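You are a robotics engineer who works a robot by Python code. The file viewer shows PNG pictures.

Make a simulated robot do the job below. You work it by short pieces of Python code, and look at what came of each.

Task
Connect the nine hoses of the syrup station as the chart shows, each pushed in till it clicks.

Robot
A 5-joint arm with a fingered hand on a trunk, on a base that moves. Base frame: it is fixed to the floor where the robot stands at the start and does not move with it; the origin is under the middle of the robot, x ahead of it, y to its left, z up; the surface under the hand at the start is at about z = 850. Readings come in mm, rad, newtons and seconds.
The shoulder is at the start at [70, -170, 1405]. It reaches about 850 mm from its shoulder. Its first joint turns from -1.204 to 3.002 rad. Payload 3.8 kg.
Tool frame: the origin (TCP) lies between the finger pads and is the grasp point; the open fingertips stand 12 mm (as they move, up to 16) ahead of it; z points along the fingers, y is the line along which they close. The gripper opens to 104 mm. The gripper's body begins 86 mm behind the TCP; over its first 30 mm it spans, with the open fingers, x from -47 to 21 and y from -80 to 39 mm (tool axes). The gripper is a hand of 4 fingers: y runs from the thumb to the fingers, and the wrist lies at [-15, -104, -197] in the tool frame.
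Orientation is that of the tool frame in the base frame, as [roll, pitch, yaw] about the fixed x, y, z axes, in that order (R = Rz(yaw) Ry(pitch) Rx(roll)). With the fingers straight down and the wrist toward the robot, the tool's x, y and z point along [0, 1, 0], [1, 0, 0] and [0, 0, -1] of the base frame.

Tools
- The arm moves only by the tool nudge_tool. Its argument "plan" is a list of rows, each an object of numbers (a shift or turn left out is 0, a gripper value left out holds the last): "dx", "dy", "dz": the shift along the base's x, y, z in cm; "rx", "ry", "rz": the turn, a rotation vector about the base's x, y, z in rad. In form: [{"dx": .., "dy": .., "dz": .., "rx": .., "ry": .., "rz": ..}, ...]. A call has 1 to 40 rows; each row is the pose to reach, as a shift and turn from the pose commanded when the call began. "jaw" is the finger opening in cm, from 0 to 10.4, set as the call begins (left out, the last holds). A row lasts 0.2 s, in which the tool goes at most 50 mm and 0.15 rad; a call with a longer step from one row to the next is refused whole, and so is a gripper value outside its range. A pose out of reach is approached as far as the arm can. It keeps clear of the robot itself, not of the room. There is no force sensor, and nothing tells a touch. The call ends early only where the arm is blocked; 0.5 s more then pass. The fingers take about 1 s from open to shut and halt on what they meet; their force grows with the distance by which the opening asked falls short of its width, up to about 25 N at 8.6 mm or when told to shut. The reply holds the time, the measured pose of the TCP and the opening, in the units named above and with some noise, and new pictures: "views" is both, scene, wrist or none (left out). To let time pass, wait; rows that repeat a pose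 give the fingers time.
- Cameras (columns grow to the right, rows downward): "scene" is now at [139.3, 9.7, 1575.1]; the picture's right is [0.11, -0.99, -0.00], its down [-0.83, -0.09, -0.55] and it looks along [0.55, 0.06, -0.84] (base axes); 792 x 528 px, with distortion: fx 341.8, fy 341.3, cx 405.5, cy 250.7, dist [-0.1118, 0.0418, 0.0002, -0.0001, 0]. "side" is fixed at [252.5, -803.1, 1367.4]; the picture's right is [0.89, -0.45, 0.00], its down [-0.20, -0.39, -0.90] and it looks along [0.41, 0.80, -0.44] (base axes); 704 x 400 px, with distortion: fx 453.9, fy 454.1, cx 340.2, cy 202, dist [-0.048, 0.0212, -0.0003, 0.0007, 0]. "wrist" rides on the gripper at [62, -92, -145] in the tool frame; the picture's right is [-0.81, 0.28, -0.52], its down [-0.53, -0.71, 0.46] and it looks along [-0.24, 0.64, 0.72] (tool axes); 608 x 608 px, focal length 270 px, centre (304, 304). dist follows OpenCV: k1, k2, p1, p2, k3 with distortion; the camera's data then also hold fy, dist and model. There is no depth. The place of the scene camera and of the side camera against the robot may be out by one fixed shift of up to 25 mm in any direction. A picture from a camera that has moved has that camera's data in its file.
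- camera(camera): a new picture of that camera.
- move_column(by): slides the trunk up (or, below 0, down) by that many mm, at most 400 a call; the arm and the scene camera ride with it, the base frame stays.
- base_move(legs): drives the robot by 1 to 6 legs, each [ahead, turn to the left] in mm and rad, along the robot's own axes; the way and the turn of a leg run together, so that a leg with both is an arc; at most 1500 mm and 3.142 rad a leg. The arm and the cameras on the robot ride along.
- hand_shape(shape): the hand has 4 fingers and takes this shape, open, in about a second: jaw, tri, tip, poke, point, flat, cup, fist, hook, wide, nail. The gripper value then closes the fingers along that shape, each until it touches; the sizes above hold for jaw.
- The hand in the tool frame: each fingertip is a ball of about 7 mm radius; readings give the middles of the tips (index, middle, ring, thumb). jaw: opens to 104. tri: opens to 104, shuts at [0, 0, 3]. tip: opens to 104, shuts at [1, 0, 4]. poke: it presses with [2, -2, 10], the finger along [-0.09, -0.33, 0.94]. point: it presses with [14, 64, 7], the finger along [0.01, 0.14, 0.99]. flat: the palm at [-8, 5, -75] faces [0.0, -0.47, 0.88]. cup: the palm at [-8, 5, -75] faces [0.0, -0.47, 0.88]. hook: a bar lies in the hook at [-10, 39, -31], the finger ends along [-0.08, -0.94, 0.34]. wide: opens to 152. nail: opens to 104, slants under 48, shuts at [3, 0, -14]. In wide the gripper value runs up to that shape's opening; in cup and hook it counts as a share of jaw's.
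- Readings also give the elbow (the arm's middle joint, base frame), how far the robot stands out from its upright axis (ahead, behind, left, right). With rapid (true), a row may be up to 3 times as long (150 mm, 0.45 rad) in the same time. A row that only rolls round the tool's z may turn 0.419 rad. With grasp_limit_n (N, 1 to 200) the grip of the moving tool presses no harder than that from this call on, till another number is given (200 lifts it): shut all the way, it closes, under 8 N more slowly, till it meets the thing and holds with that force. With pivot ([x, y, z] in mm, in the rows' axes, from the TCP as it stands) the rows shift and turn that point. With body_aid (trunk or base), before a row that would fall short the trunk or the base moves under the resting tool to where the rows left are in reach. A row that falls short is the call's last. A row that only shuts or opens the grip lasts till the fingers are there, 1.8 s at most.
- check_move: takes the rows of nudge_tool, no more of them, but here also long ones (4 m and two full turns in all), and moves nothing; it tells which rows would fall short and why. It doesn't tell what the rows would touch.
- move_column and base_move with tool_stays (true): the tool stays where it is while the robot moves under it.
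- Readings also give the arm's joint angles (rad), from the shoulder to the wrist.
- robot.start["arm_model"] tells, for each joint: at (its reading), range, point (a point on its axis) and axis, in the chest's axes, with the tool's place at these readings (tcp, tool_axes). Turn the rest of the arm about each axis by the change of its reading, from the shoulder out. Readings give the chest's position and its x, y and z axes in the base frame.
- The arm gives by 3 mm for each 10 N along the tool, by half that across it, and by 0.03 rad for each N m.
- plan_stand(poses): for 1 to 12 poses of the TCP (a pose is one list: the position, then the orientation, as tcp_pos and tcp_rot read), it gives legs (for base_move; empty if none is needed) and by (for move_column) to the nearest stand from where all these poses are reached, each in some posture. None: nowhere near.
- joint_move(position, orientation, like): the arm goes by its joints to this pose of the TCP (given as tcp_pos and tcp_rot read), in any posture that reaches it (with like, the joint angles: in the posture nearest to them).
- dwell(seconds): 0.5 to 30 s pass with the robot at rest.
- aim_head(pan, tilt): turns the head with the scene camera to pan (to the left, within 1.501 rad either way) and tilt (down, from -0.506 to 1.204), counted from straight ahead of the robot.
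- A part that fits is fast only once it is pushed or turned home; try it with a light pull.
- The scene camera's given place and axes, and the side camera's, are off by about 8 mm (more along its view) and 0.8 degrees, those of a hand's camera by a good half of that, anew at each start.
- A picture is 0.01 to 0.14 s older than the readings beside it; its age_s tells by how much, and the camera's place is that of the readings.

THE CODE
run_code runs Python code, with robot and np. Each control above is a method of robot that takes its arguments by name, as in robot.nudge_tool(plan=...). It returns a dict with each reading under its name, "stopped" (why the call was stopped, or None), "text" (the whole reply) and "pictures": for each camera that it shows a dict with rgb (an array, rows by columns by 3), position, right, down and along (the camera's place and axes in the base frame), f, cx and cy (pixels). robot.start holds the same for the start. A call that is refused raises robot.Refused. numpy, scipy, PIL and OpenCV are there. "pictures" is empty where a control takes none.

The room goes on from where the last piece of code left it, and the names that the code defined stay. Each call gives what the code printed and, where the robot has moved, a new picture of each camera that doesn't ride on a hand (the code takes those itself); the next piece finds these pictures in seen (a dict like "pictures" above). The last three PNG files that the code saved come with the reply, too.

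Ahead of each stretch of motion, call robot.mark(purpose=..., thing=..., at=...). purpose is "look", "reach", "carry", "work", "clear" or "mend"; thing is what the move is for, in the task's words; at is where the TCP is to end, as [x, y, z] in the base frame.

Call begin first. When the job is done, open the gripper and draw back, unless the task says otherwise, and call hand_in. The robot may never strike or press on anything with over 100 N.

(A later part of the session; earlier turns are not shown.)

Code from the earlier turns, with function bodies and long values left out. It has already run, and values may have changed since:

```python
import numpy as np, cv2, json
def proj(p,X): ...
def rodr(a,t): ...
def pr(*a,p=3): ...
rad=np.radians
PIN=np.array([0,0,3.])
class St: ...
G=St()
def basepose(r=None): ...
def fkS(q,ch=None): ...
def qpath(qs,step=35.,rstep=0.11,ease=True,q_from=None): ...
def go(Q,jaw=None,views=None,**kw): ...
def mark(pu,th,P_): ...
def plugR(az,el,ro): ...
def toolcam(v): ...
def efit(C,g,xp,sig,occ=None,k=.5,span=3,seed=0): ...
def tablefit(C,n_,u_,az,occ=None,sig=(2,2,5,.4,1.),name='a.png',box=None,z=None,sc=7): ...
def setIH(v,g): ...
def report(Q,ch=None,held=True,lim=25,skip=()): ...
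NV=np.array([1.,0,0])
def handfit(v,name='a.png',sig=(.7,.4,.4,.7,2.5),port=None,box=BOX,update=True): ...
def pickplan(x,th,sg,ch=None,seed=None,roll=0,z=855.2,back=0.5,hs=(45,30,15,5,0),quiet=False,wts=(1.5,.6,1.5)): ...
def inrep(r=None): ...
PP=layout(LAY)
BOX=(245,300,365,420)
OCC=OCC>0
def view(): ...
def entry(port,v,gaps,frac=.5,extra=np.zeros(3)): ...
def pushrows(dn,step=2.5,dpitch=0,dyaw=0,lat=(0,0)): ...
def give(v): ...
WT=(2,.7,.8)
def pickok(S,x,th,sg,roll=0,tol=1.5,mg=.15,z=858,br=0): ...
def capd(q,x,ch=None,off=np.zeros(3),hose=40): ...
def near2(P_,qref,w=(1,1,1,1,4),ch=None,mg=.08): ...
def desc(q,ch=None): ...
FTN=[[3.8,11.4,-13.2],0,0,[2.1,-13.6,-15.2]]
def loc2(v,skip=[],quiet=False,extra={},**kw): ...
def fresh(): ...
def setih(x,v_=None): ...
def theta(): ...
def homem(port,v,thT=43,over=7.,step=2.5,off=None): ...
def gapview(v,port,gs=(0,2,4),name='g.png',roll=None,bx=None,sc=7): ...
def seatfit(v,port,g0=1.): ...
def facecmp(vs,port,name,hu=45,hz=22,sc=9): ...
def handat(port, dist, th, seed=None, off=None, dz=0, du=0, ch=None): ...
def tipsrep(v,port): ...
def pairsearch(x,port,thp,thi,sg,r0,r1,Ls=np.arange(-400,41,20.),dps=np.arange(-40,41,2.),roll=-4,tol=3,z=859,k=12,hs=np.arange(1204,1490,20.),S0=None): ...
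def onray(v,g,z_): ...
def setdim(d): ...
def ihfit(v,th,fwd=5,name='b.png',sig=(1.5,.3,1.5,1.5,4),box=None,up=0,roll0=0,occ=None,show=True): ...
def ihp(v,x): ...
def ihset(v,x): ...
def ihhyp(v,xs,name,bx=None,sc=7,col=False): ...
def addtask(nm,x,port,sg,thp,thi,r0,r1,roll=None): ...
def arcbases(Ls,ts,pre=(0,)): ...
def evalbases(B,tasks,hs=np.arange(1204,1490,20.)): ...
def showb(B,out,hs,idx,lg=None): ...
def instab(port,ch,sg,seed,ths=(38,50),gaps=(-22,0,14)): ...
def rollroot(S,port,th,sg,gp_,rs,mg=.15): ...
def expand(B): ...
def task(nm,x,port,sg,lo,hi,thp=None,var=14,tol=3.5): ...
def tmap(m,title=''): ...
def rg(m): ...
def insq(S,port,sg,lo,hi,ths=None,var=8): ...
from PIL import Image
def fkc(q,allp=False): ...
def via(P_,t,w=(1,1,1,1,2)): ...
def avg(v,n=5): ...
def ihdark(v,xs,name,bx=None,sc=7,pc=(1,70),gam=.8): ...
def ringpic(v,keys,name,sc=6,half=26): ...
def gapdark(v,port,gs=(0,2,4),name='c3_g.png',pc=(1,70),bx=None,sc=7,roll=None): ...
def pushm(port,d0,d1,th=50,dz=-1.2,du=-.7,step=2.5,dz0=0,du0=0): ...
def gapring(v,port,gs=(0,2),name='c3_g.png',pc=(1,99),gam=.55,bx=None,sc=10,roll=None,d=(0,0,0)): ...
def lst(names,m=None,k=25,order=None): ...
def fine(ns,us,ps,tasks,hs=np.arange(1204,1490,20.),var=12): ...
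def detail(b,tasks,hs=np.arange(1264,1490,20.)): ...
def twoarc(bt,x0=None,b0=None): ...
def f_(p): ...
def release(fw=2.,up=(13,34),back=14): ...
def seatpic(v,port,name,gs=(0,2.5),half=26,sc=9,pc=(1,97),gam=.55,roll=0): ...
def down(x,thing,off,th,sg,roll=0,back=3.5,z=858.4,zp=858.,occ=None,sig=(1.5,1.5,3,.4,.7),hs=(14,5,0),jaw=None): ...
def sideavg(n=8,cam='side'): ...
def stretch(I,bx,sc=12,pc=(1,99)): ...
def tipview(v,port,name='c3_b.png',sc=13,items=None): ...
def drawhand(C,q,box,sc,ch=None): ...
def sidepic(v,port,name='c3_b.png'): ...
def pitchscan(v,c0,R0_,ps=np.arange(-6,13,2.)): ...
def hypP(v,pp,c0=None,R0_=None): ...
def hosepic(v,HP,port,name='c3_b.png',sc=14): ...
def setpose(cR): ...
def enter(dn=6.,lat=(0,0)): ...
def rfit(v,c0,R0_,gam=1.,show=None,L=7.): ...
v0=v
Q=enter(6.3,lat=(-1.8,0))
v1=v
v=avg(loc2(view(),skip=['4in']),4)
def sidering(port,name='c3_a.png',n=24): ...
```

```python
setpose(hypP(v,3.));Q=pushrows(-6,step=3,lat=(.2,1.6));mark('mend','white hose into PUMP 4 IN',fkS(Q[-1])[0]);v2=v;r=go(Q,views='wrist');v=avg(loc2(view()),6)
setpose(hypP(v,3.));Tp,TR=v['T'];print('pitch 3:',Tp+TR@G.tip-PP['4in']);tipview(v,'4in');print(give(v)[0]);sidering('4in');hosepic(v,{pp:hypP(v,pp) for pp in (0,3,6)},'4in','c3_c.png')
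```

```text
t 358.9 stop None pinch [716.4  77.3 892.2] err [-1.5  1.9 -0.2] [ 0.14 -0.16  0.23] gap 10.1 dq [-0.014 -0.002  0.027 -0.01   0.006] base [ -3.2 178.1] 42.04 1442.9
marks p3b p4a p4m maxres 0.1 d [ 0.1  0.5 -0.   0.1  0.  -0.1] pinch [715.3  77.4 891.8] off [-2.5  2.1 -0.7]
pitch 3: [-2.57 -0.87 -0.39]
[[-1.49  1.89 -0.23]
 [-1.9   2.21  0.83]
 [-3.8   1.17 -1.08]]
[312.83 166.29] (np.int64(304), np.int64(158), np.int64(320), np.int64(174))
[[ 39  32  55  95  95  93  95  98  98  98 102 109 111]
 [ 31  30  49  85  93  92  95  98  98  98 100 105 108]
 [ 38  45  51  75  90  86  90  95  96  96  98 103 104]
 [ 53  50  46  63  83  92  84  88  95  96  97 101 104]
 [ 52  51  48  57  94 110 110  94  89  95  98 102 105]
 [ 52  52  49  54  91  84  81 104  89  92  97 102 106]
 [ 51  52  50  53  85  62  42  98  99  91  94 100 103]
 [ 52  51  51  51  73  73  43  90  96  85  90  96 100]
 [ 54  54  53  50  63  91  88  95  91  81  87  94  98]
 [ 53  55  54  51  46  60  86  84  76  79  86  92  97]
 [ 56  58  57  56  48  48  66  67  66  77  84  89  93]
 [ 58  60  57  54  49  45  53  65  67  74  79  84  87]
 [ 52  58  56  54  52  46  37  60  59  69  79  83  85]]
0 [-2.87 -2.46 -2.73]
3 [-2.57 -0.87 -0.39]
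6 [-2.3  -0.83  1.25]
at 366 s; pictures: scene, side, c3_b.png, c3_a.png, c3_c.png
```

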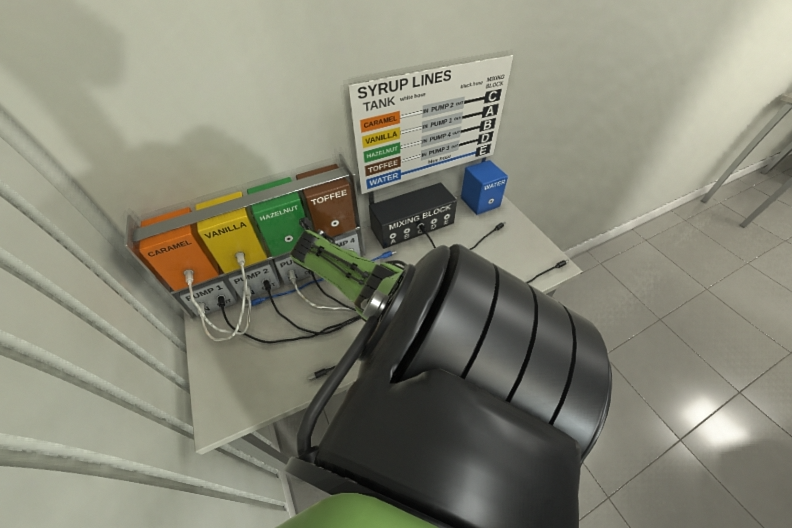

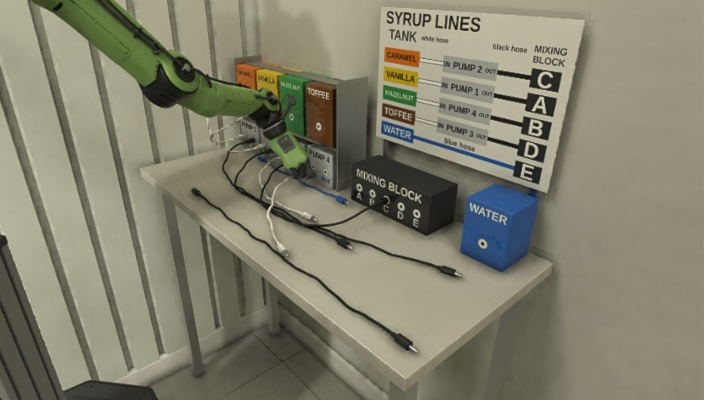

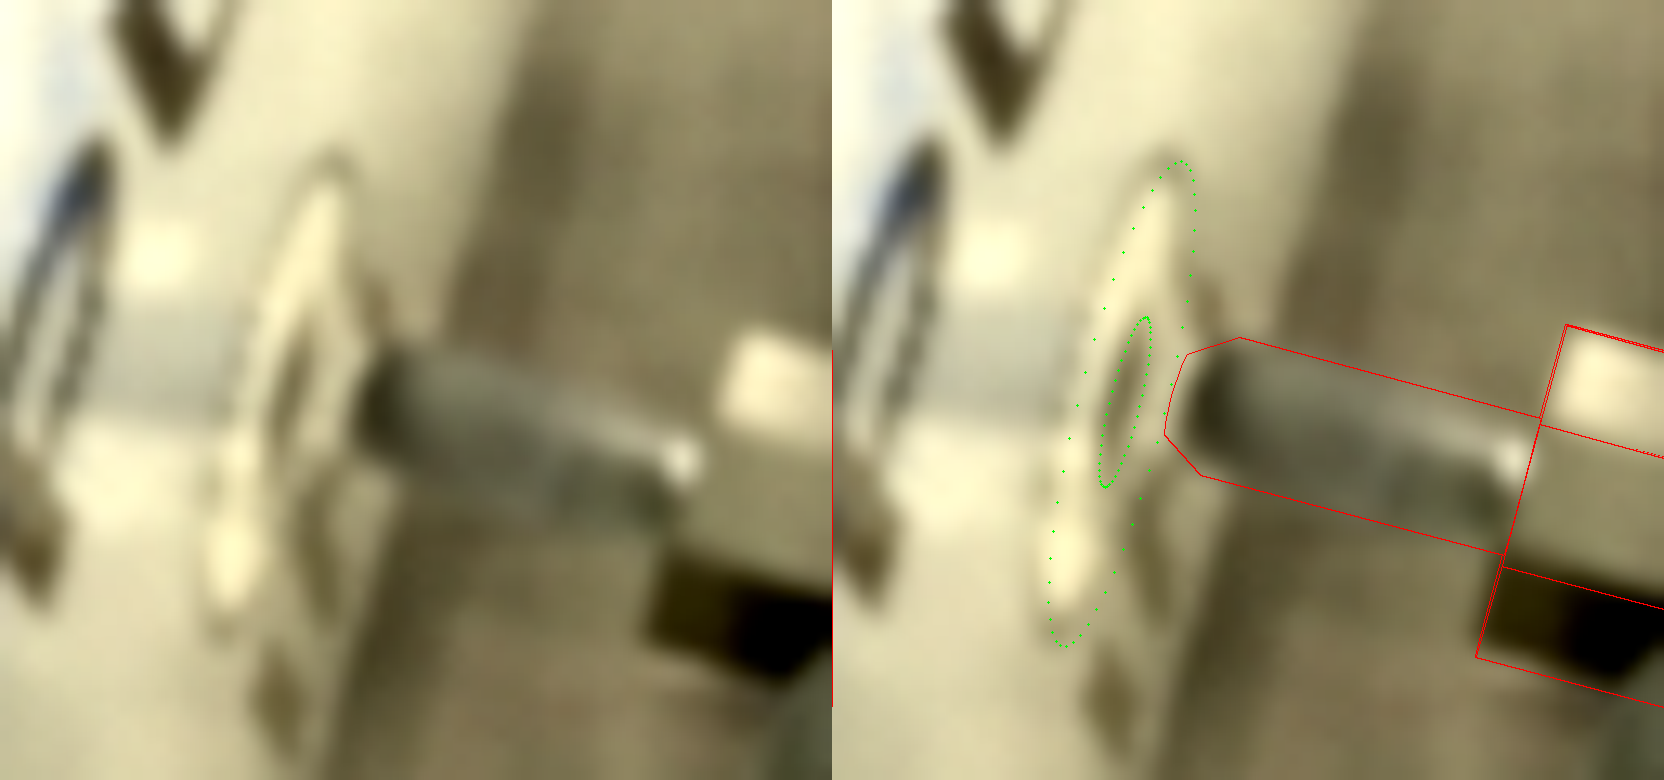

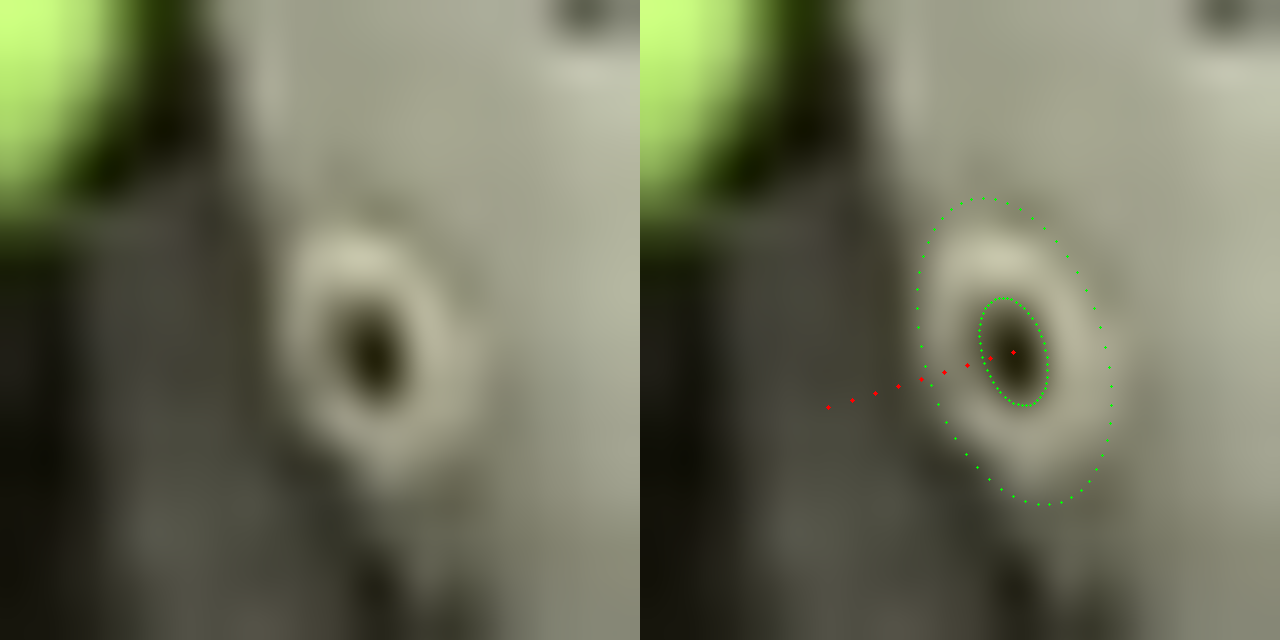

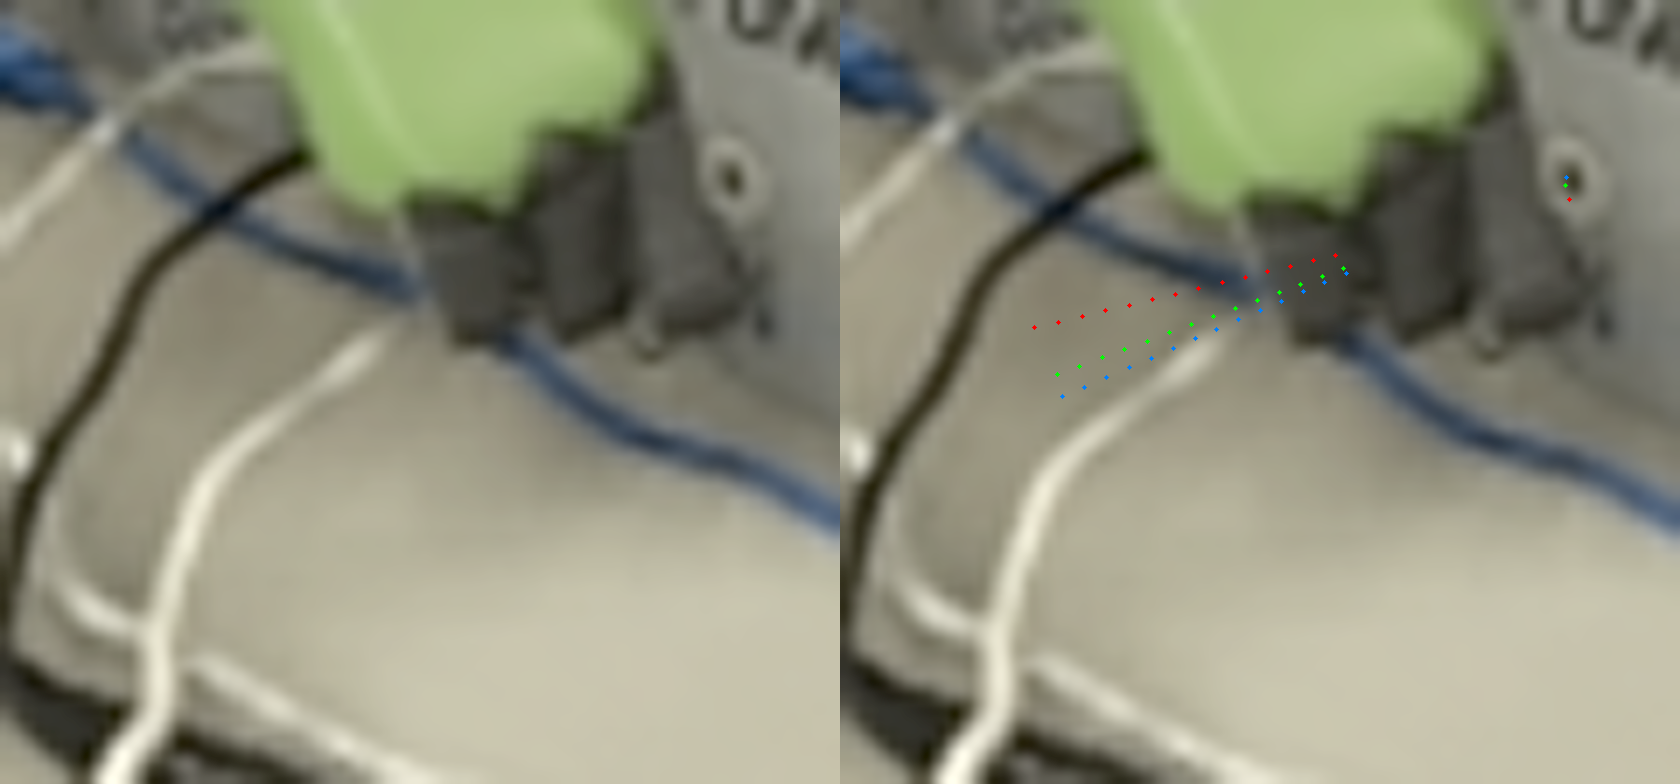

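```python
Q=enter(6.6,lat=(.5,.5));Q[0]=pushrows(.6,lat=(.5,.5))[-1]
mark('work','white hose into PUMP 4 IN',fkS(Q[-1])[0]);v3=v;r=go(Q,views='wrist');v=avg(loc2(view(),skip=['4in']),3)
handfit(v,'c3_a.png',sig=(.8,.5,.2,2,.3),port='4in',update=False);tipview(v,'4in');print(give(v)[0])
```

```text
t 367.6 stop None pinch [719.5  77.3 893. ] err [-5.   1.4  0.1] [-0.19  0.01  0.34] gap 10.5 dq [-0.023 -0.002  0.04  -0.02   0.008] base [ -3.2 178.1] 42.04 1442.9
marks  maxres 0.0 d [0. 0. 0. 0. 0. 0.] pinch [719.3  76.8 892.8] off [-5.2  0.9 -0.2]
in hand change [-2.1  1.7 -0.2  1.6  0.   0.8] 131 tip moved [-2.1  2.5 -0.2]
tip-port [-0.7  1.   1. ] axis deg [0.  4.6]
[[-4.94  1.39  0.09]
 [-4.45  1.69  0.02]
 [-5.38  0.34 -0.46]]
at 368 s; pictures: scene, side, c3_a.png, c3_b.png
```

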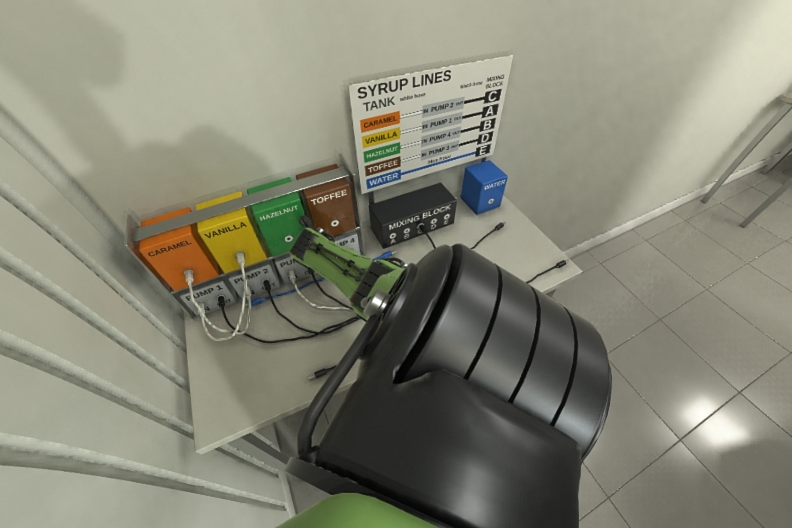

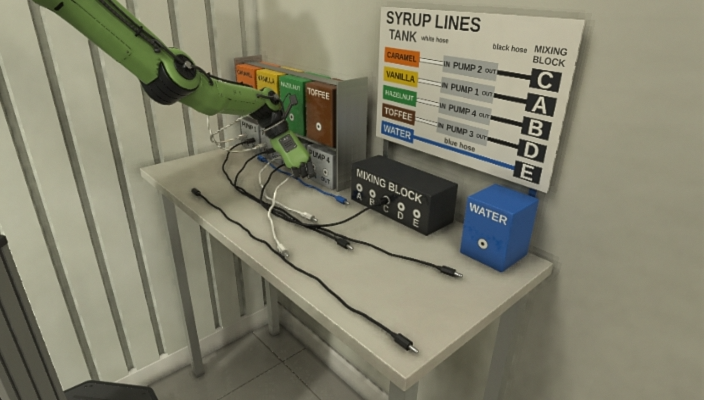

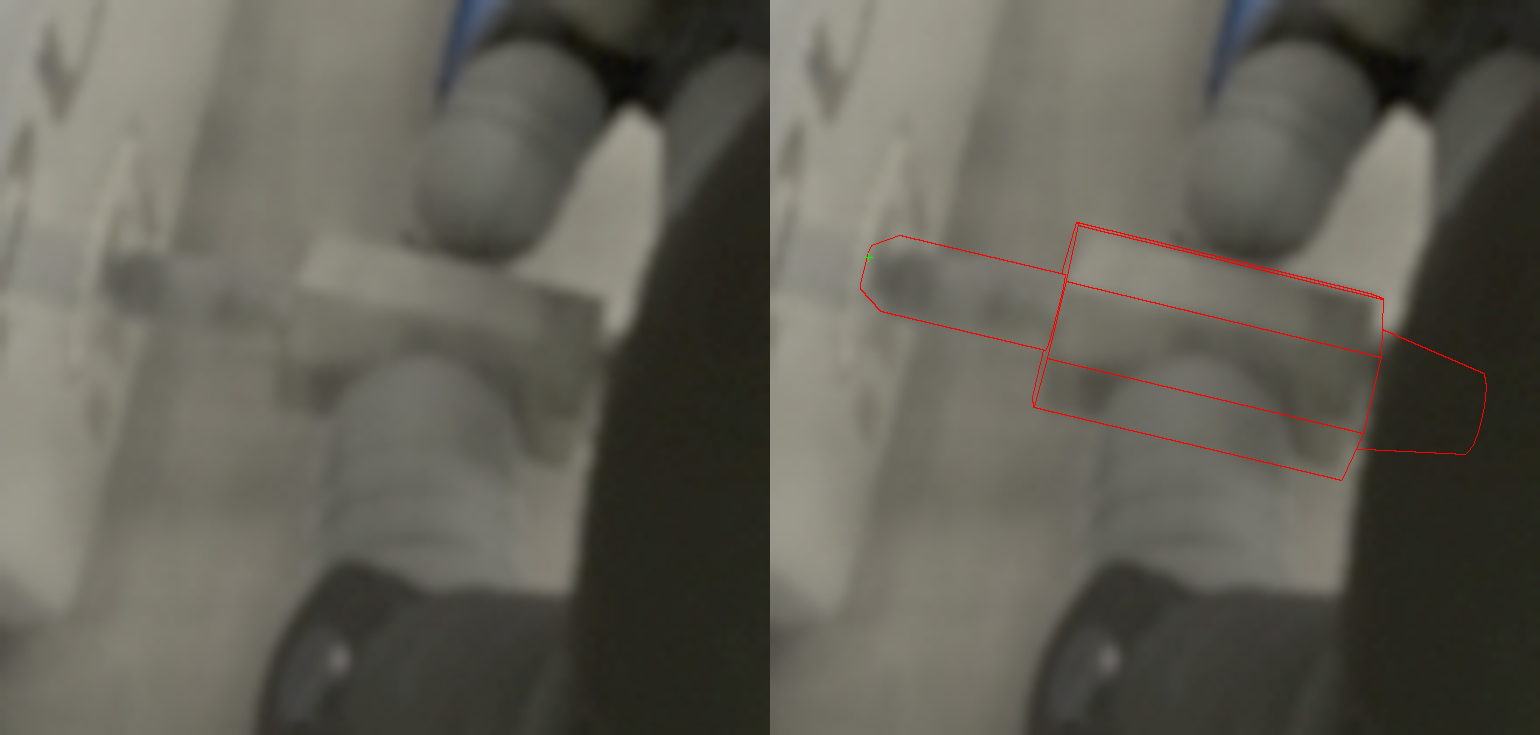

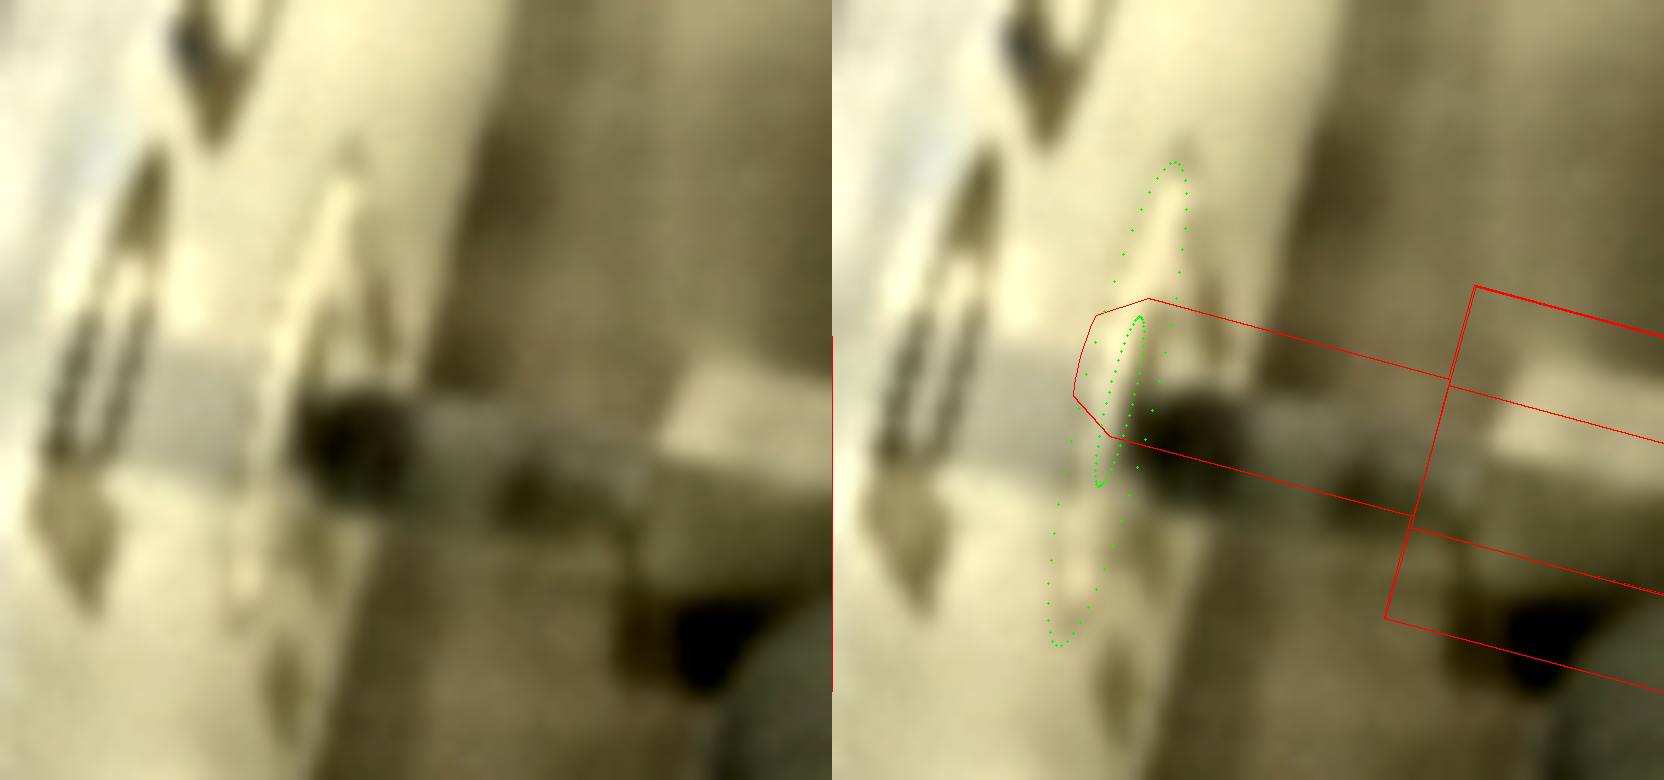

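```python
def hypU(v,pp,up,yaw0=None):
    c0,R0_=G.ref[1],G.ref[2];C=toolcam(v);yp=np.array(FTN[0])-FTN[3];yp/=np.linalg.norm(yp);p_=R0_[:,0];l=yp-p_*(yp@p_);l/=np.linalg.norm(l);l*=-G.sg;F=np.stack([p_,l,np.cross(p_,l)],1);m_=(np.array(FTN[0])+FTN[3])/2
    def g(x):
        Rr=F@plugR(rad(x[3]),rad(pp),0)@F.T
        return m_+Rr@(c0-m_)+F@x[:3],Rr@R0_@rodr(NV,x[4])
    x,sc_=efit(C,g,[-1,0,up,pp*.65-3,0],[1.5,1,.05,3,.1],OCC,k=.5,span=3.5);return g(x),x,sc_
for nm,v_,up in [('gap13',v0,0),('gap2.5',v1,0),('stuck1',v2,0),('back',v3,0),('now',v,-2.5)]:
    cR,x,sc_=hypU(v_,0,up);x_,sd_,rm,th_,cR2,E=rfit(v_,*cR,gam=1.,L=4.5);Tp,TR=v_['T'];pr(nm,x,'| rfit',x_,'rms',round(rm,3),'tip0',Tp+TR@(cR[0]+28*cR[1][:,0])-PP['4in'],p=1)
ims=[]
for v_ in (G.ref[0],v1,v3,v): ims.append(stretch(v_['avg'],(272,300,340,385),6))
Image.fromarray(np.hstack(ims)).save('c3_a.png');print(r['fingertips'])
```

```text
gap13 [-0.1 -0.1 -0.  -3.9  0.6] | rfit [ 0.4 -1.1 -1.1  6.1 -0.3  8.2  0.8] rms 0.084 tip0 [-12.9  -2.5  -2.1]
gap2.5 [ 0.  -0.1 -0.  -2.9  0.6] | rfit [-0.  -0.1 -2.   2.5  0.   7.9  0.8] rms 0.049 tip0 [-2.6  0.4 -3.7]
stuck1 [-1.7  0.9 -0.  -6.3  0.6] | rfit [-0.1  0.4  1.2  2.6  0.1  8.   0.8] rms 0.057 tip0 [-1.8 -2.9 -4.5]
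back [-0.5  1.8 -0.  -8.   0.6] | rfit [0.3 0.1 0.1 3.9 0.  7.7 0.8] rms 0.052 tip0 [-2.9 -2.5 -2.6]
now [-2.6  1.6 -2.5 -2.4  0.6] | rfit [-1.  -0.  -1.3 -8.3  0.   8.   0.9] rms 0.069 tip0 [-1.   0.3 -3.1]
[[3.0, 10.9, -14.0], [-7.7, -1.7, -59.2], [-25.5, -4.1, -65.9], [1.4, -15.0, -14.6]]
at 368 s; pictures: c3_a.png
```

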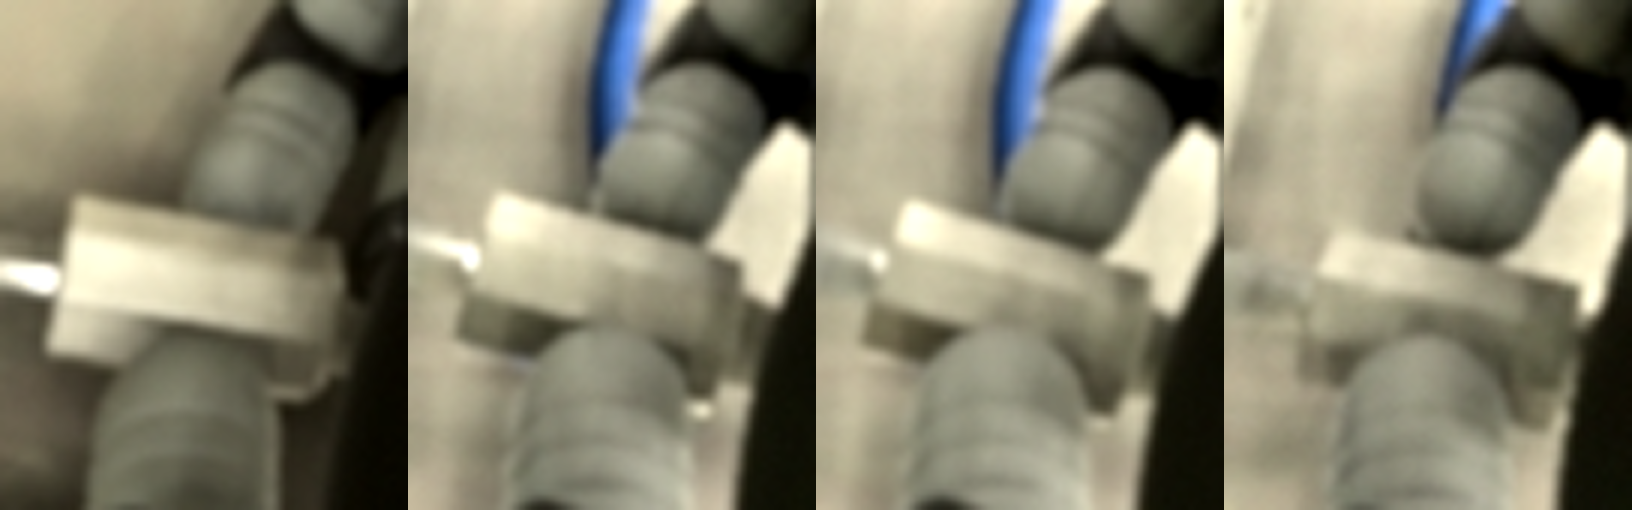

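```python
b_,h_=basepose();hs_=np.array([1443,1400,1350,1300,1250.]);S_=np.array([[*b_,hh] for hh in hs_])
for P_ in [(680,70),(650,60),(630,40),(600,20)]:
    for az in (0,15,30,45,60):
        print(P_,az,' | '.join(' '.join('%5.1f'%r_ if o else '    -' for o,r_ in zip(*[pickok(S_,np.array([*P_,az]),28,1,roll=ro,tol=90)[k] for k in (0,2)])) for ro in (3,9)))
```

```text
(680, 70) 0  23.5  20.0  16.3  12.8     - |  15.7  12.2   8.3   4.3   0.3
(680, 70) 15  20.1  16.8  12.7   8.3   3.5 |  12.2   8.6   4.2  -0.7  -6.0
(680, 70) 30  15.1  11.8   7.4   2.1  -4.0 |   7.1   3.6  -1.2  -6.7 -13.3
(680, 70) 45   8.5   5.5   1.2  -4.1 -10.7 |   0.8  -2.5  -7.0 -12.5 -19.1
(680, 70) 60   0.7  -1.6  -5.0  -9.1 -13.8 |  -6.7  -9.2 -12.8 -17.0 -21.2
(650, 60) 0  21.5  18.2  14.4  10.3     - |  13.9  10.4   6.2   1.6     -
(650, 60) 15  19.3  15.9  11.5   6.4   0.7 |  11.3   7.6   2.8  -2.8  -9.2
(650, 60) 30  15.1  11.7   6.9   1.1  -5.9 |   7.0   3.3  -1.7  -7.9 -15.5
(650, 60) 45   9.3   6.2   1.8  -3.9 -10.9 |   1.4  -1.9  -6.5 -12.2 -19.0
(650, 60) 60   2.3   0.1  -3.1  -6.9 -10.3 |  -5.3  -7.6 -10.9 -14.5 -15.9
(630, 40) 0  19.1  15.7  11.3   6.5     - |  11.6   7.8   3.0  -2.5     -
(630, 40) 15  17.6  13.9   9.0   3.1  -3.9 |   9.6   5.6   0.2  -6.2 -14.1
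(630, 40) 30  14.1  10.5   5.3  -1.1  -9.4 |   6.0   2.2  -3.3 -10.1 -18.8
(630, 40) 45   9.1   6.0   1.5  -4.2 -11.4 |   1.2  -2.0  -6.6 -12.1 -17.7
(630, 40) 60   3.0   1.1  -1.6  -4.4     - |  -4.6  -6.6  -9.3 -11.2     -
(600, 20) 0  17.1  13.3   8.2   2.4     - |   9.6   5.4  -0.2  -6.8     -
(600, 20) 15  16.4  12.4   6.9  -0.0  -8.8 |   8.4   4.2  -1.8  -9.4 -19.3
(600, 20) 30  13.9  10.1   4.6  -2.5 -12.1 |   5.8   1.9  -3.8 -11.1     -
(600, 20) 45   9.9   7.0   2.6  -2.8     - |   2.1  -0.9  -5.1  -9.7     -
(600, 20) 60   4.9   3.5   1.6   0.8     - |  -2.7  -4.1  -5.5  -3.7     -
at 368 s; pictures: none, as the robot has not moved
```

```python
xP=np.array([658,64,46.]);off=np.array([-2.5,2.2,0]);ok,qq,res=pickok(np.array([[*b_,h_]]),xP,28,1,roll=9,tol=9)
qs=pickplan(xP-[off[0],off[1],0],28,1,seed=qq[0],z=861.8,back=3,hs=(6,0),wts=WT,roll=9);qb=pushrows(-12,step=12)[-1]
qm=near2(np.array([690,70,882.]),qb*.5+qs[0]*.5);Q=qpath([qb,qm]+qs,step=20,rstep=.125);print(len(Q));report(Q,held=False);print(desc(qs[-1]))
mark('mend','white hose for PUMP 4 IN: set down to grip anew',fkS(Q[-1])[0]);r=go(Q,views='wrist');v=loc2(view());Image.fromarray(v['C']['rgb']).resize((1216,1216),Image.LANCZOS).save('c3_w.png')
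x,g=tablefit(v['C'],*xP,OCC,box=BOX,sig=(2,2,4,1,2),name='c3_a.png',z=858.5)
```

```text
pick q [-0.08  0.61  1.16 -0.73  1.94] err roll,pitch,yaw [ 0.1 -0.1  0.2] 0.01
10
clear table/itip:3@9 table/rpip:5@9 table/idip:6@9 table/ttip:6@9 rack/cam:7@0 table/mpip:10@9 table/rdip:10@9 table/tip2:10@9 table/mdip:12@9 table/imid:16@9 rack/tip2:20@0 rack/ttip:23@0 | margin 0.6
q [-0.08  0.61  1.16 -0.73  1.94] pinch [658.  60. 862.] az 45 el 6 roll 6 cam [ 601.  116. 1023.] wrist [ 529.   59. 1028.] elbow [ 298.  -40. 1163.]
t 370.1 stop None pinch [657.   60.9 862. ] err [-1.4  1.3  0.2] [ 0.04 -0.04  0.35] gap 11.1 dq [-0.011  0.     0.02  -0.008  0.001] base [ -3.2 178.1] 42.04 1442.9
marks 4in 4out A E p4a p4b p4m p4i p4o m0 m1 m2 m3 lB lC maxres 0.32 d [-1.1  0.5 -0.3 -1.3 -0.3 -1.6] pinch [656.1  60.8 861.4] off [-2.3  1.2 -0.4]
table fit [655.5  63.3  39.6 860.    2.6   0.3] 238.0
at 371 s; pictures: scene, side, c3_w.png, c3_a.png
```

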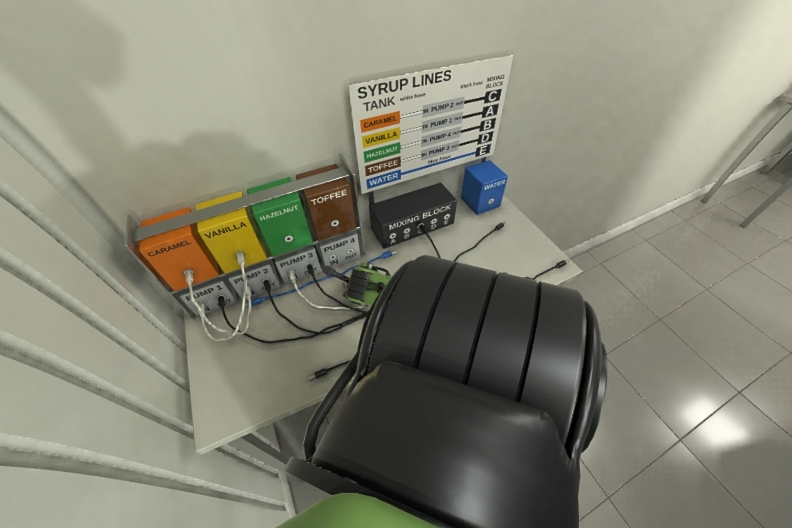

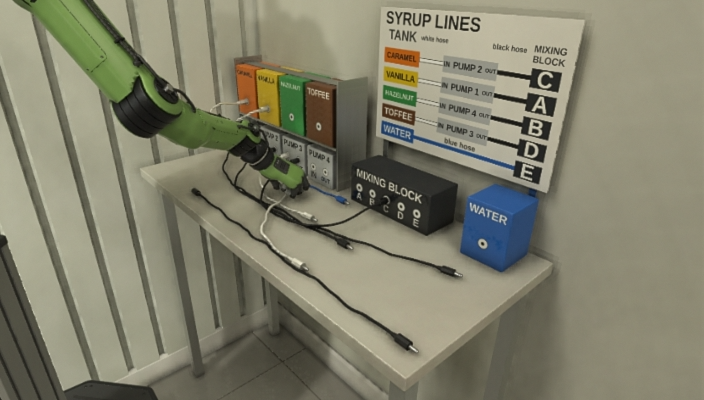

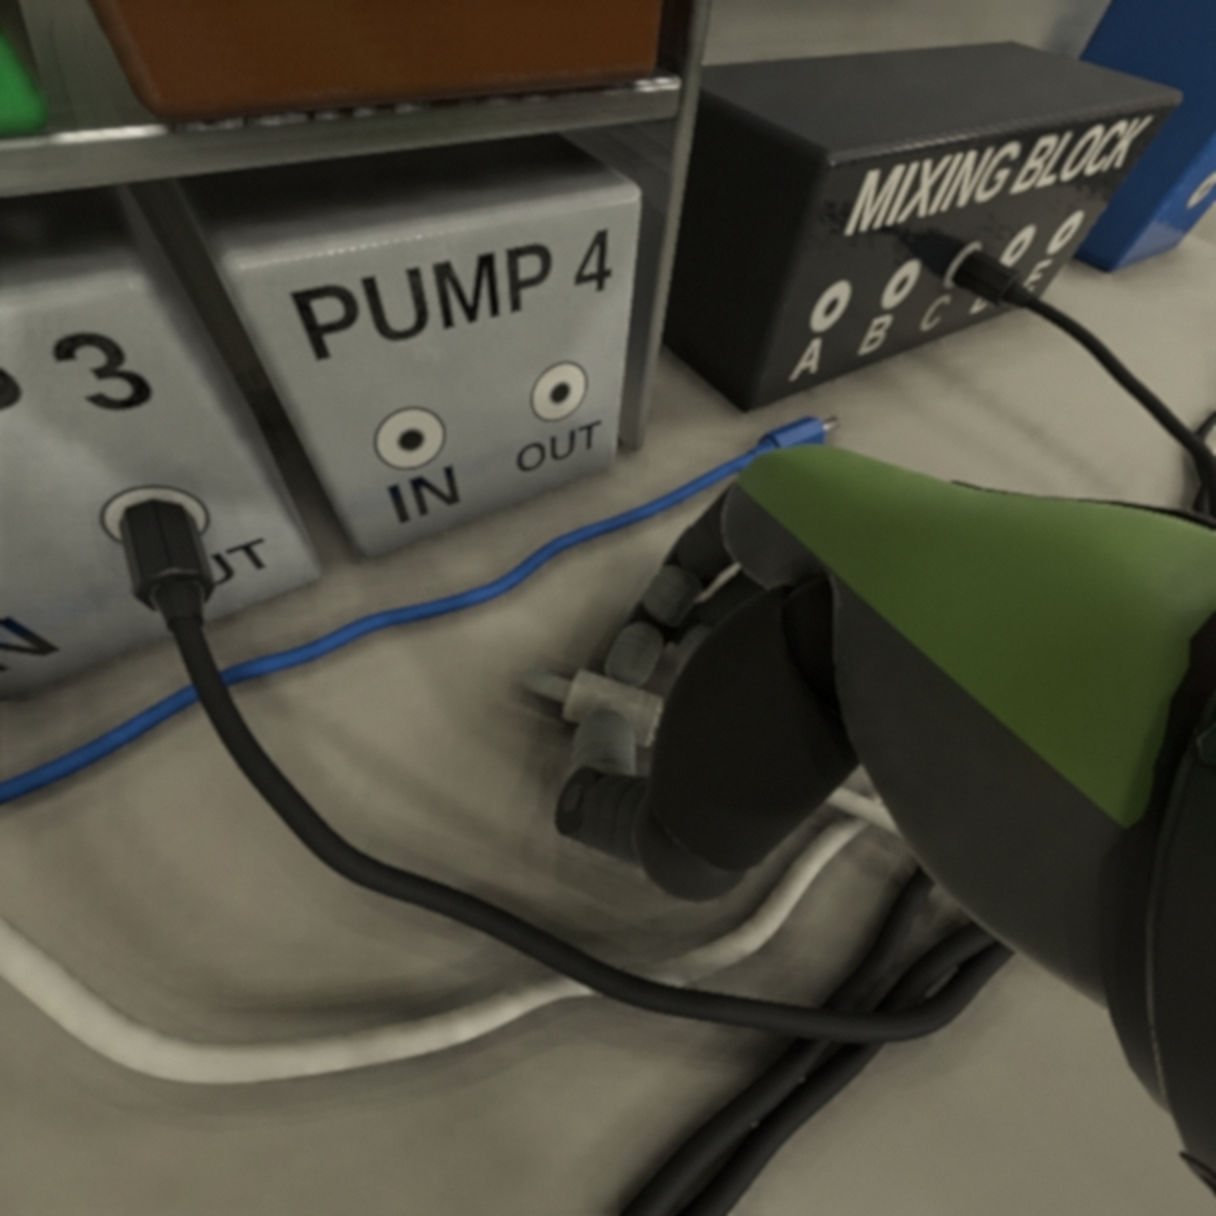

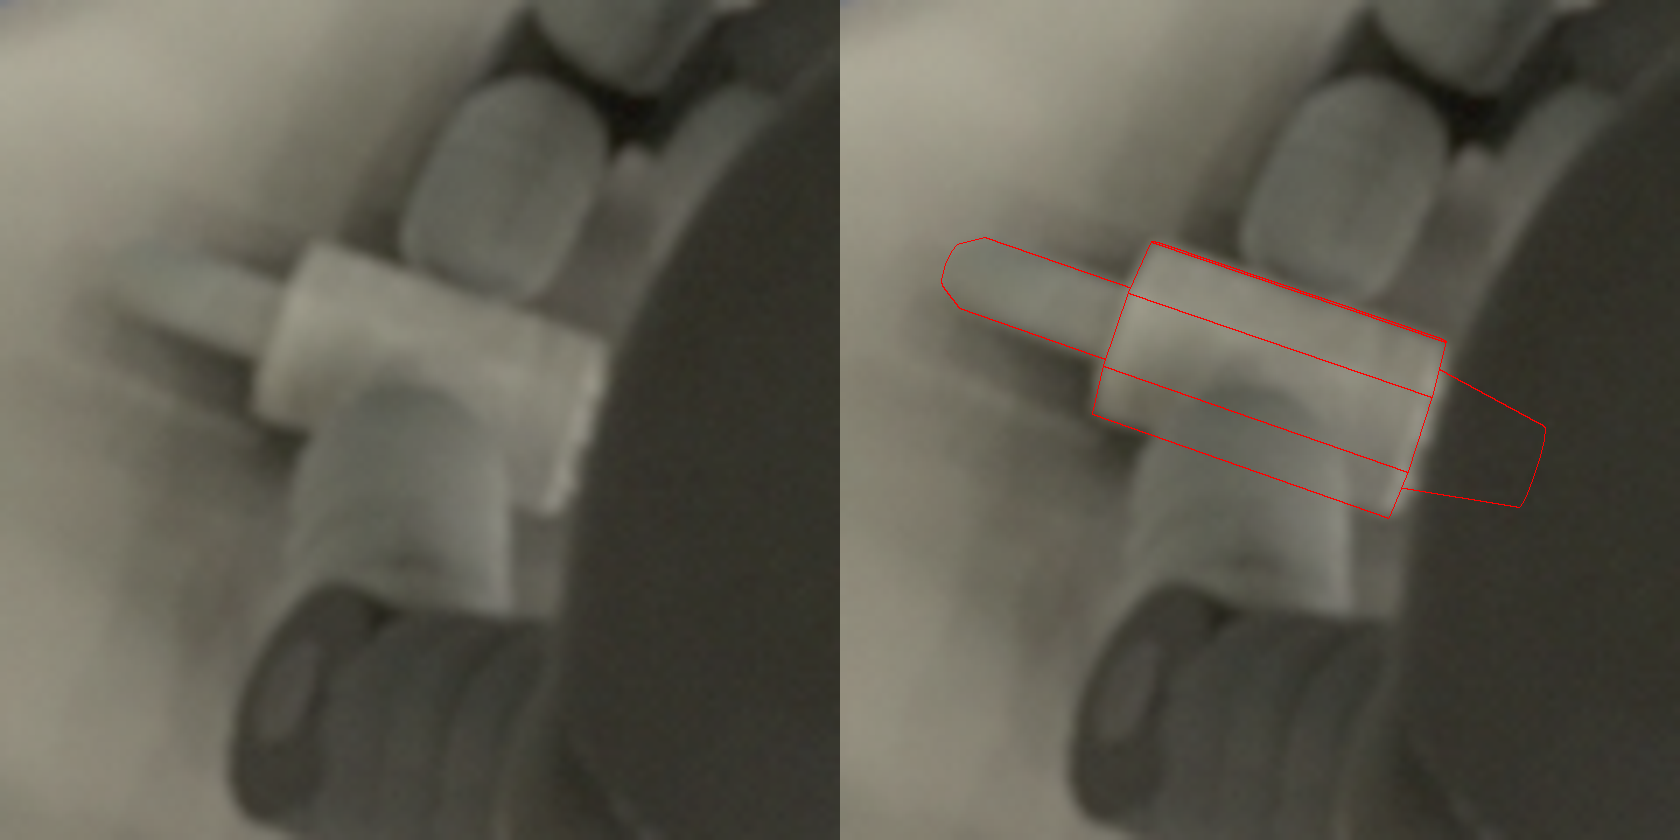

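```python
r=go([G.q,G.q],jaw=2.3,grasp_limit_n=200,views='wrist');v=avg(loc2(view()),3)
x,g=tablefit(v['C'],*x[:3],None,box=BOX,sig=(3,3,6,.6,2),name='c3_a.png',z=858.3);Tp,TR=v['T'];A=plugR(rad(x[2]),0,0);print('PIN-plug',A.T@(Tp+TR@PIN-g[0]))
```

```text
t 372.1 stop None pinch [656.8  61.  862.1] err [-1.7  1.4  0.3] [0.01 0.16 0.23] gap 22.6 dq [-0.011  0.     0.021 -0.01   0.003] base [ -3.2 178.1] 42.04 1442.9
marks 4in 4out A B E p4a p4b p4m p4i p4o m0 m1 m2 m3 lB lC maxres 0.34 d [-1.1  0.4 -0.3 -0.9 -1.  -1.1] pinch [655.8  60.8 861.5] off [-2.7  1.1 -0.3]
table fit [658.4  61.4  31.4 859.8   0.9   0.3] 346.2
PIN-plug [-2.59  0.88  1.69]
at 372 s; pictures: scene, side, c3_a.png
```

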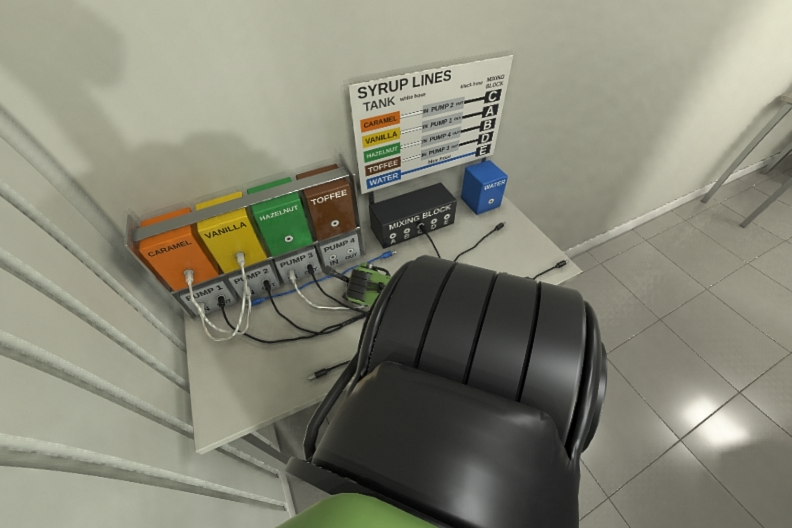

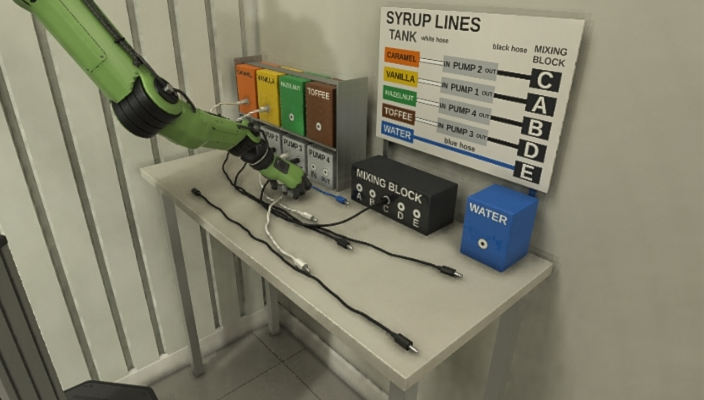

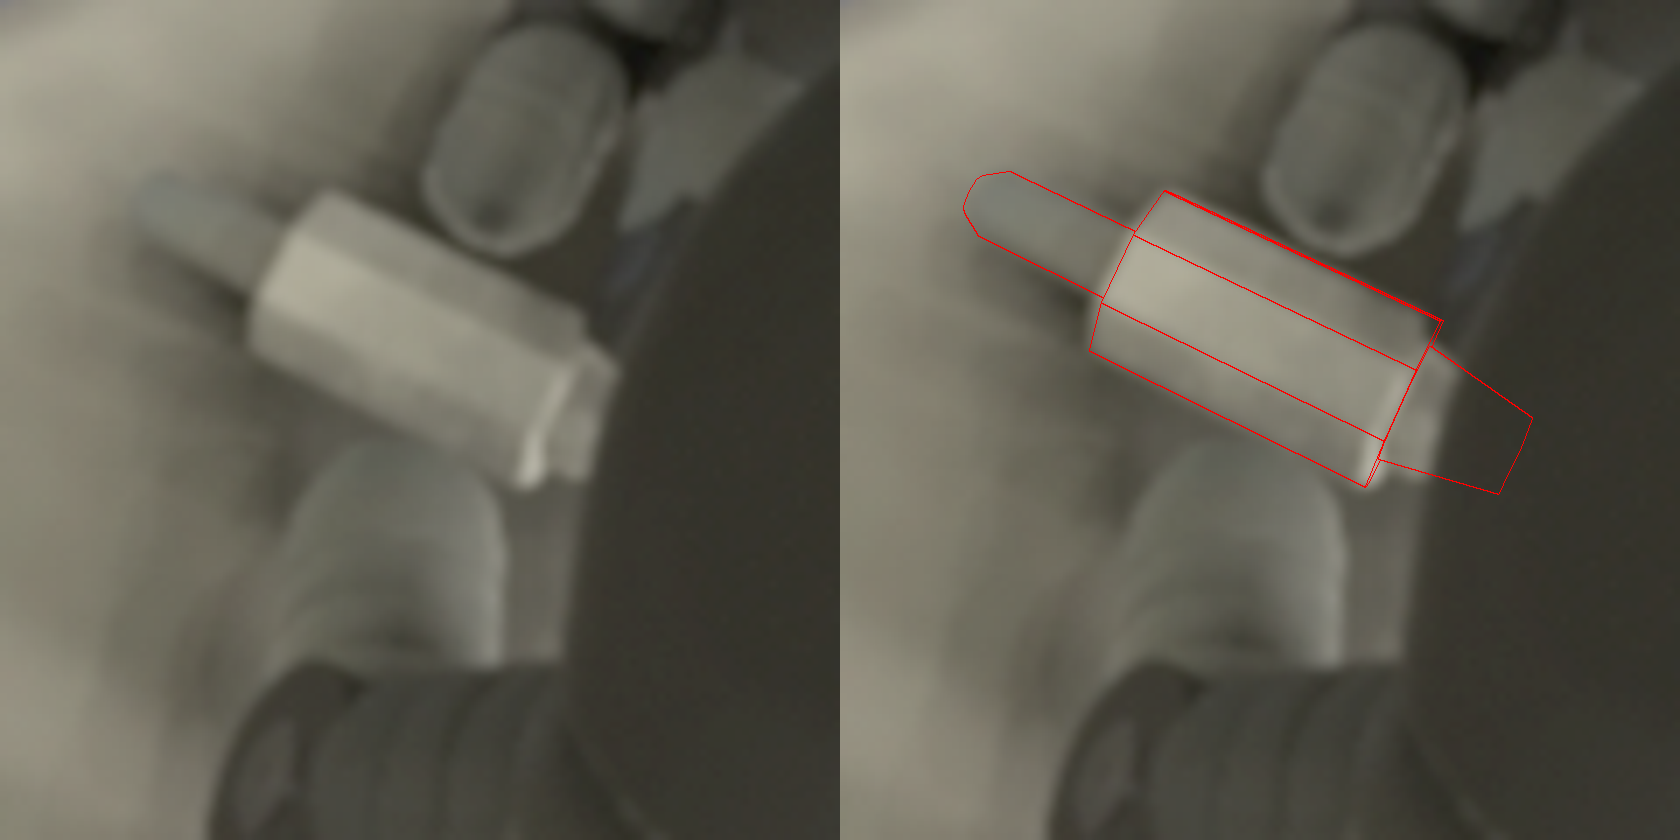

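```python
x,g=tablefit(v['C'],*x[:3],None,box=BOX,sig=(2,2,3,1.,4),name=None,z=859);setIH(v,g)
x_,sd_,rm,th_,cR2,E=rfit(v,G.c,G.Rp,gam=1.,L=6);Tp,TR=v['T'];pr('rfit',x_,'rms',round(rm,3),'world axis',np.degrees(np.arcsin((TR@cR2[1][:,0])[2])).round(1),p=1)
off=np.array([-2.6,1.3,-.2]);qs=pickplan(np.array([658.6,61.4,34])-[off[0],off[1],0],27,1,z=858.8,back=4.5,hs=(0,),wts=(1.2,.7,.9),roll=9);print(desc(qs[-1]));report(qs,held=False);print(capd(qs[-1],[658.6,61.4,31.4,859],off=off))
```

```text
table fit [657.6  61.9  30.3 861.6  -0.5   0.3] 361.2
rfit [-0.4 -0.1 -0.6 -8.1 -0.   8.   1.1] rms 0.025 world axis -7.7
pick q [-0.01  0.58  1.13 -0.9   2.04] err roll,pitch,yaw [ 2.7 -1.8  1.3] 0.1
q [-0.01  0.58  1.13 -0.9   2.04] pinch [657.  58. 859.] az 19 el -3 roll 9 cam [ 622.  122. 1024.] wrist [ 541.   79. 1033.] elbow [ 306.  -23. 1159.]
clear table/itip:0@0 table/idip:2@0 table/rpip:3@0 table/ttip:3@0 table/mpip:7@0 table/rdip:8@0 table/tip2:9@0 table/mdip:10@0 table/imid:12@0 table/ipip:23@0 | margin 0.97
{'itip': (np.float64(-1.4), 'b'), 'mdip': (np.float64(2.7), 'R'), 'rdip': (np.float64(1.4), 'h'), 'ttip': (np.float64(-3.3), 'b')}
at 372 s; pictures: none, as the robot has not moved
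```

```python
qs=pickplan(np.array([658.4,61.4,34])-[off[0],off[1],0],23.5,1,z=859.5,back=4.5,hs=(0,),wts=(1.2,.7,.9),roll=9);print(desc(qs[-1]));report(qs,held=False)
Q=qpath(qs,rstep=.09);mark('mend','white hose for PUMP 4 IN: grip anew',fkS(Q[-1])[0]);go(Q)
r=go([G.q]*3,jaw=0,grasp_limit_n=6,views='wrist');v=avg(loc2(view()),2)
x,g=tablefit(v['C'],658.4,61.4,33,OCC,box=BOX,sig=(2,2,4,1.,4),name='c3_a.png',z=859.5);setIH(v,g);inrep()
x_,sd_,rm,th_,cR2,E=rfit(v,G.c,G.Rp,gam=1.,L=5);Tp,TR=v['T'];pr('rfit',x_,'rms',round(rm,3),'theta',round(th_,1),'world axis',np.degrees(np.arcsin((TR@cR2[1][:,0])[2])).round(1),p=1)
Image.fromarray(np.hstack([stretch(v_['avg'],(272,300,340,385),8) for v_ in (G.ref[0],v)])).save('c3_b.png')
```

```text
pick q [ 0.01  0.58  1.13 -0.95  1.99] err roll,pitch,yaw [ 2.1 -1.1  0.9] 0.08
q [ 0.01  0.58  1.13 -0.95  1.99] pinch [657.  58. 860.] az 19 el -6 roll 8 cam [ 627.  127. 1023.] wrist [ 546.   85. 1036.] elbow [ 310.  -18. 1159.]
clear table/itip:1@0 table/idip:3@0 table/ttip:4@0 table/rpip:6@0 table/mpip:9@0 table/tip2:9@0 table/rdip:11@0 table/mdip:12@0 table/imid:13@0 table/ipip:25@0 | margin 0.98
t 373.9 stop None pinch [653.8  61.2 861. ] err [-3.5  3.7  1.5] [ 0.02 -0.05  0.5 ] gap 23.1 dq [-0.012 -0.001  0.026 -0.009  0.001] base [ -3.2 178.1] 42.04 1442.9
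t 375.6 stop None pinch [653.1  59.4 860.3] err [-4.2  1.9  0.8] [ 0.02 -0.05  0.5 ] gap 11.7 dq [-0.014 -0.001  0.024 -0.008  0.001] base [ -3.2 178.1] 42.04 1442.9
marks 4in 4out A B E p4a p4b p4m p4i p4o m0 m3 lB lC maxres 0.38 d [ 0.3 -0.  -0.9  0.7 -0.1 -0.7] pinch [654.2  59.4 859.6] off [-3.1  1.9  0.1]
table fit [658.1  63.1  34.2 861.5   5.1   0.3] 309.2
plug centre vs tips (fwd,left,up) [5.9 1.8 0.3] yaw 3.7 theta 17.0 tip dist 26.0
rfit [ -1.   -0.2  -1.2 -11.9  -0.    8.    0.9] rms 0.052 theta 26.6 world axis -5.4
at 376 s; pictures: scene, side, c3_a.png, c3_b.png
```

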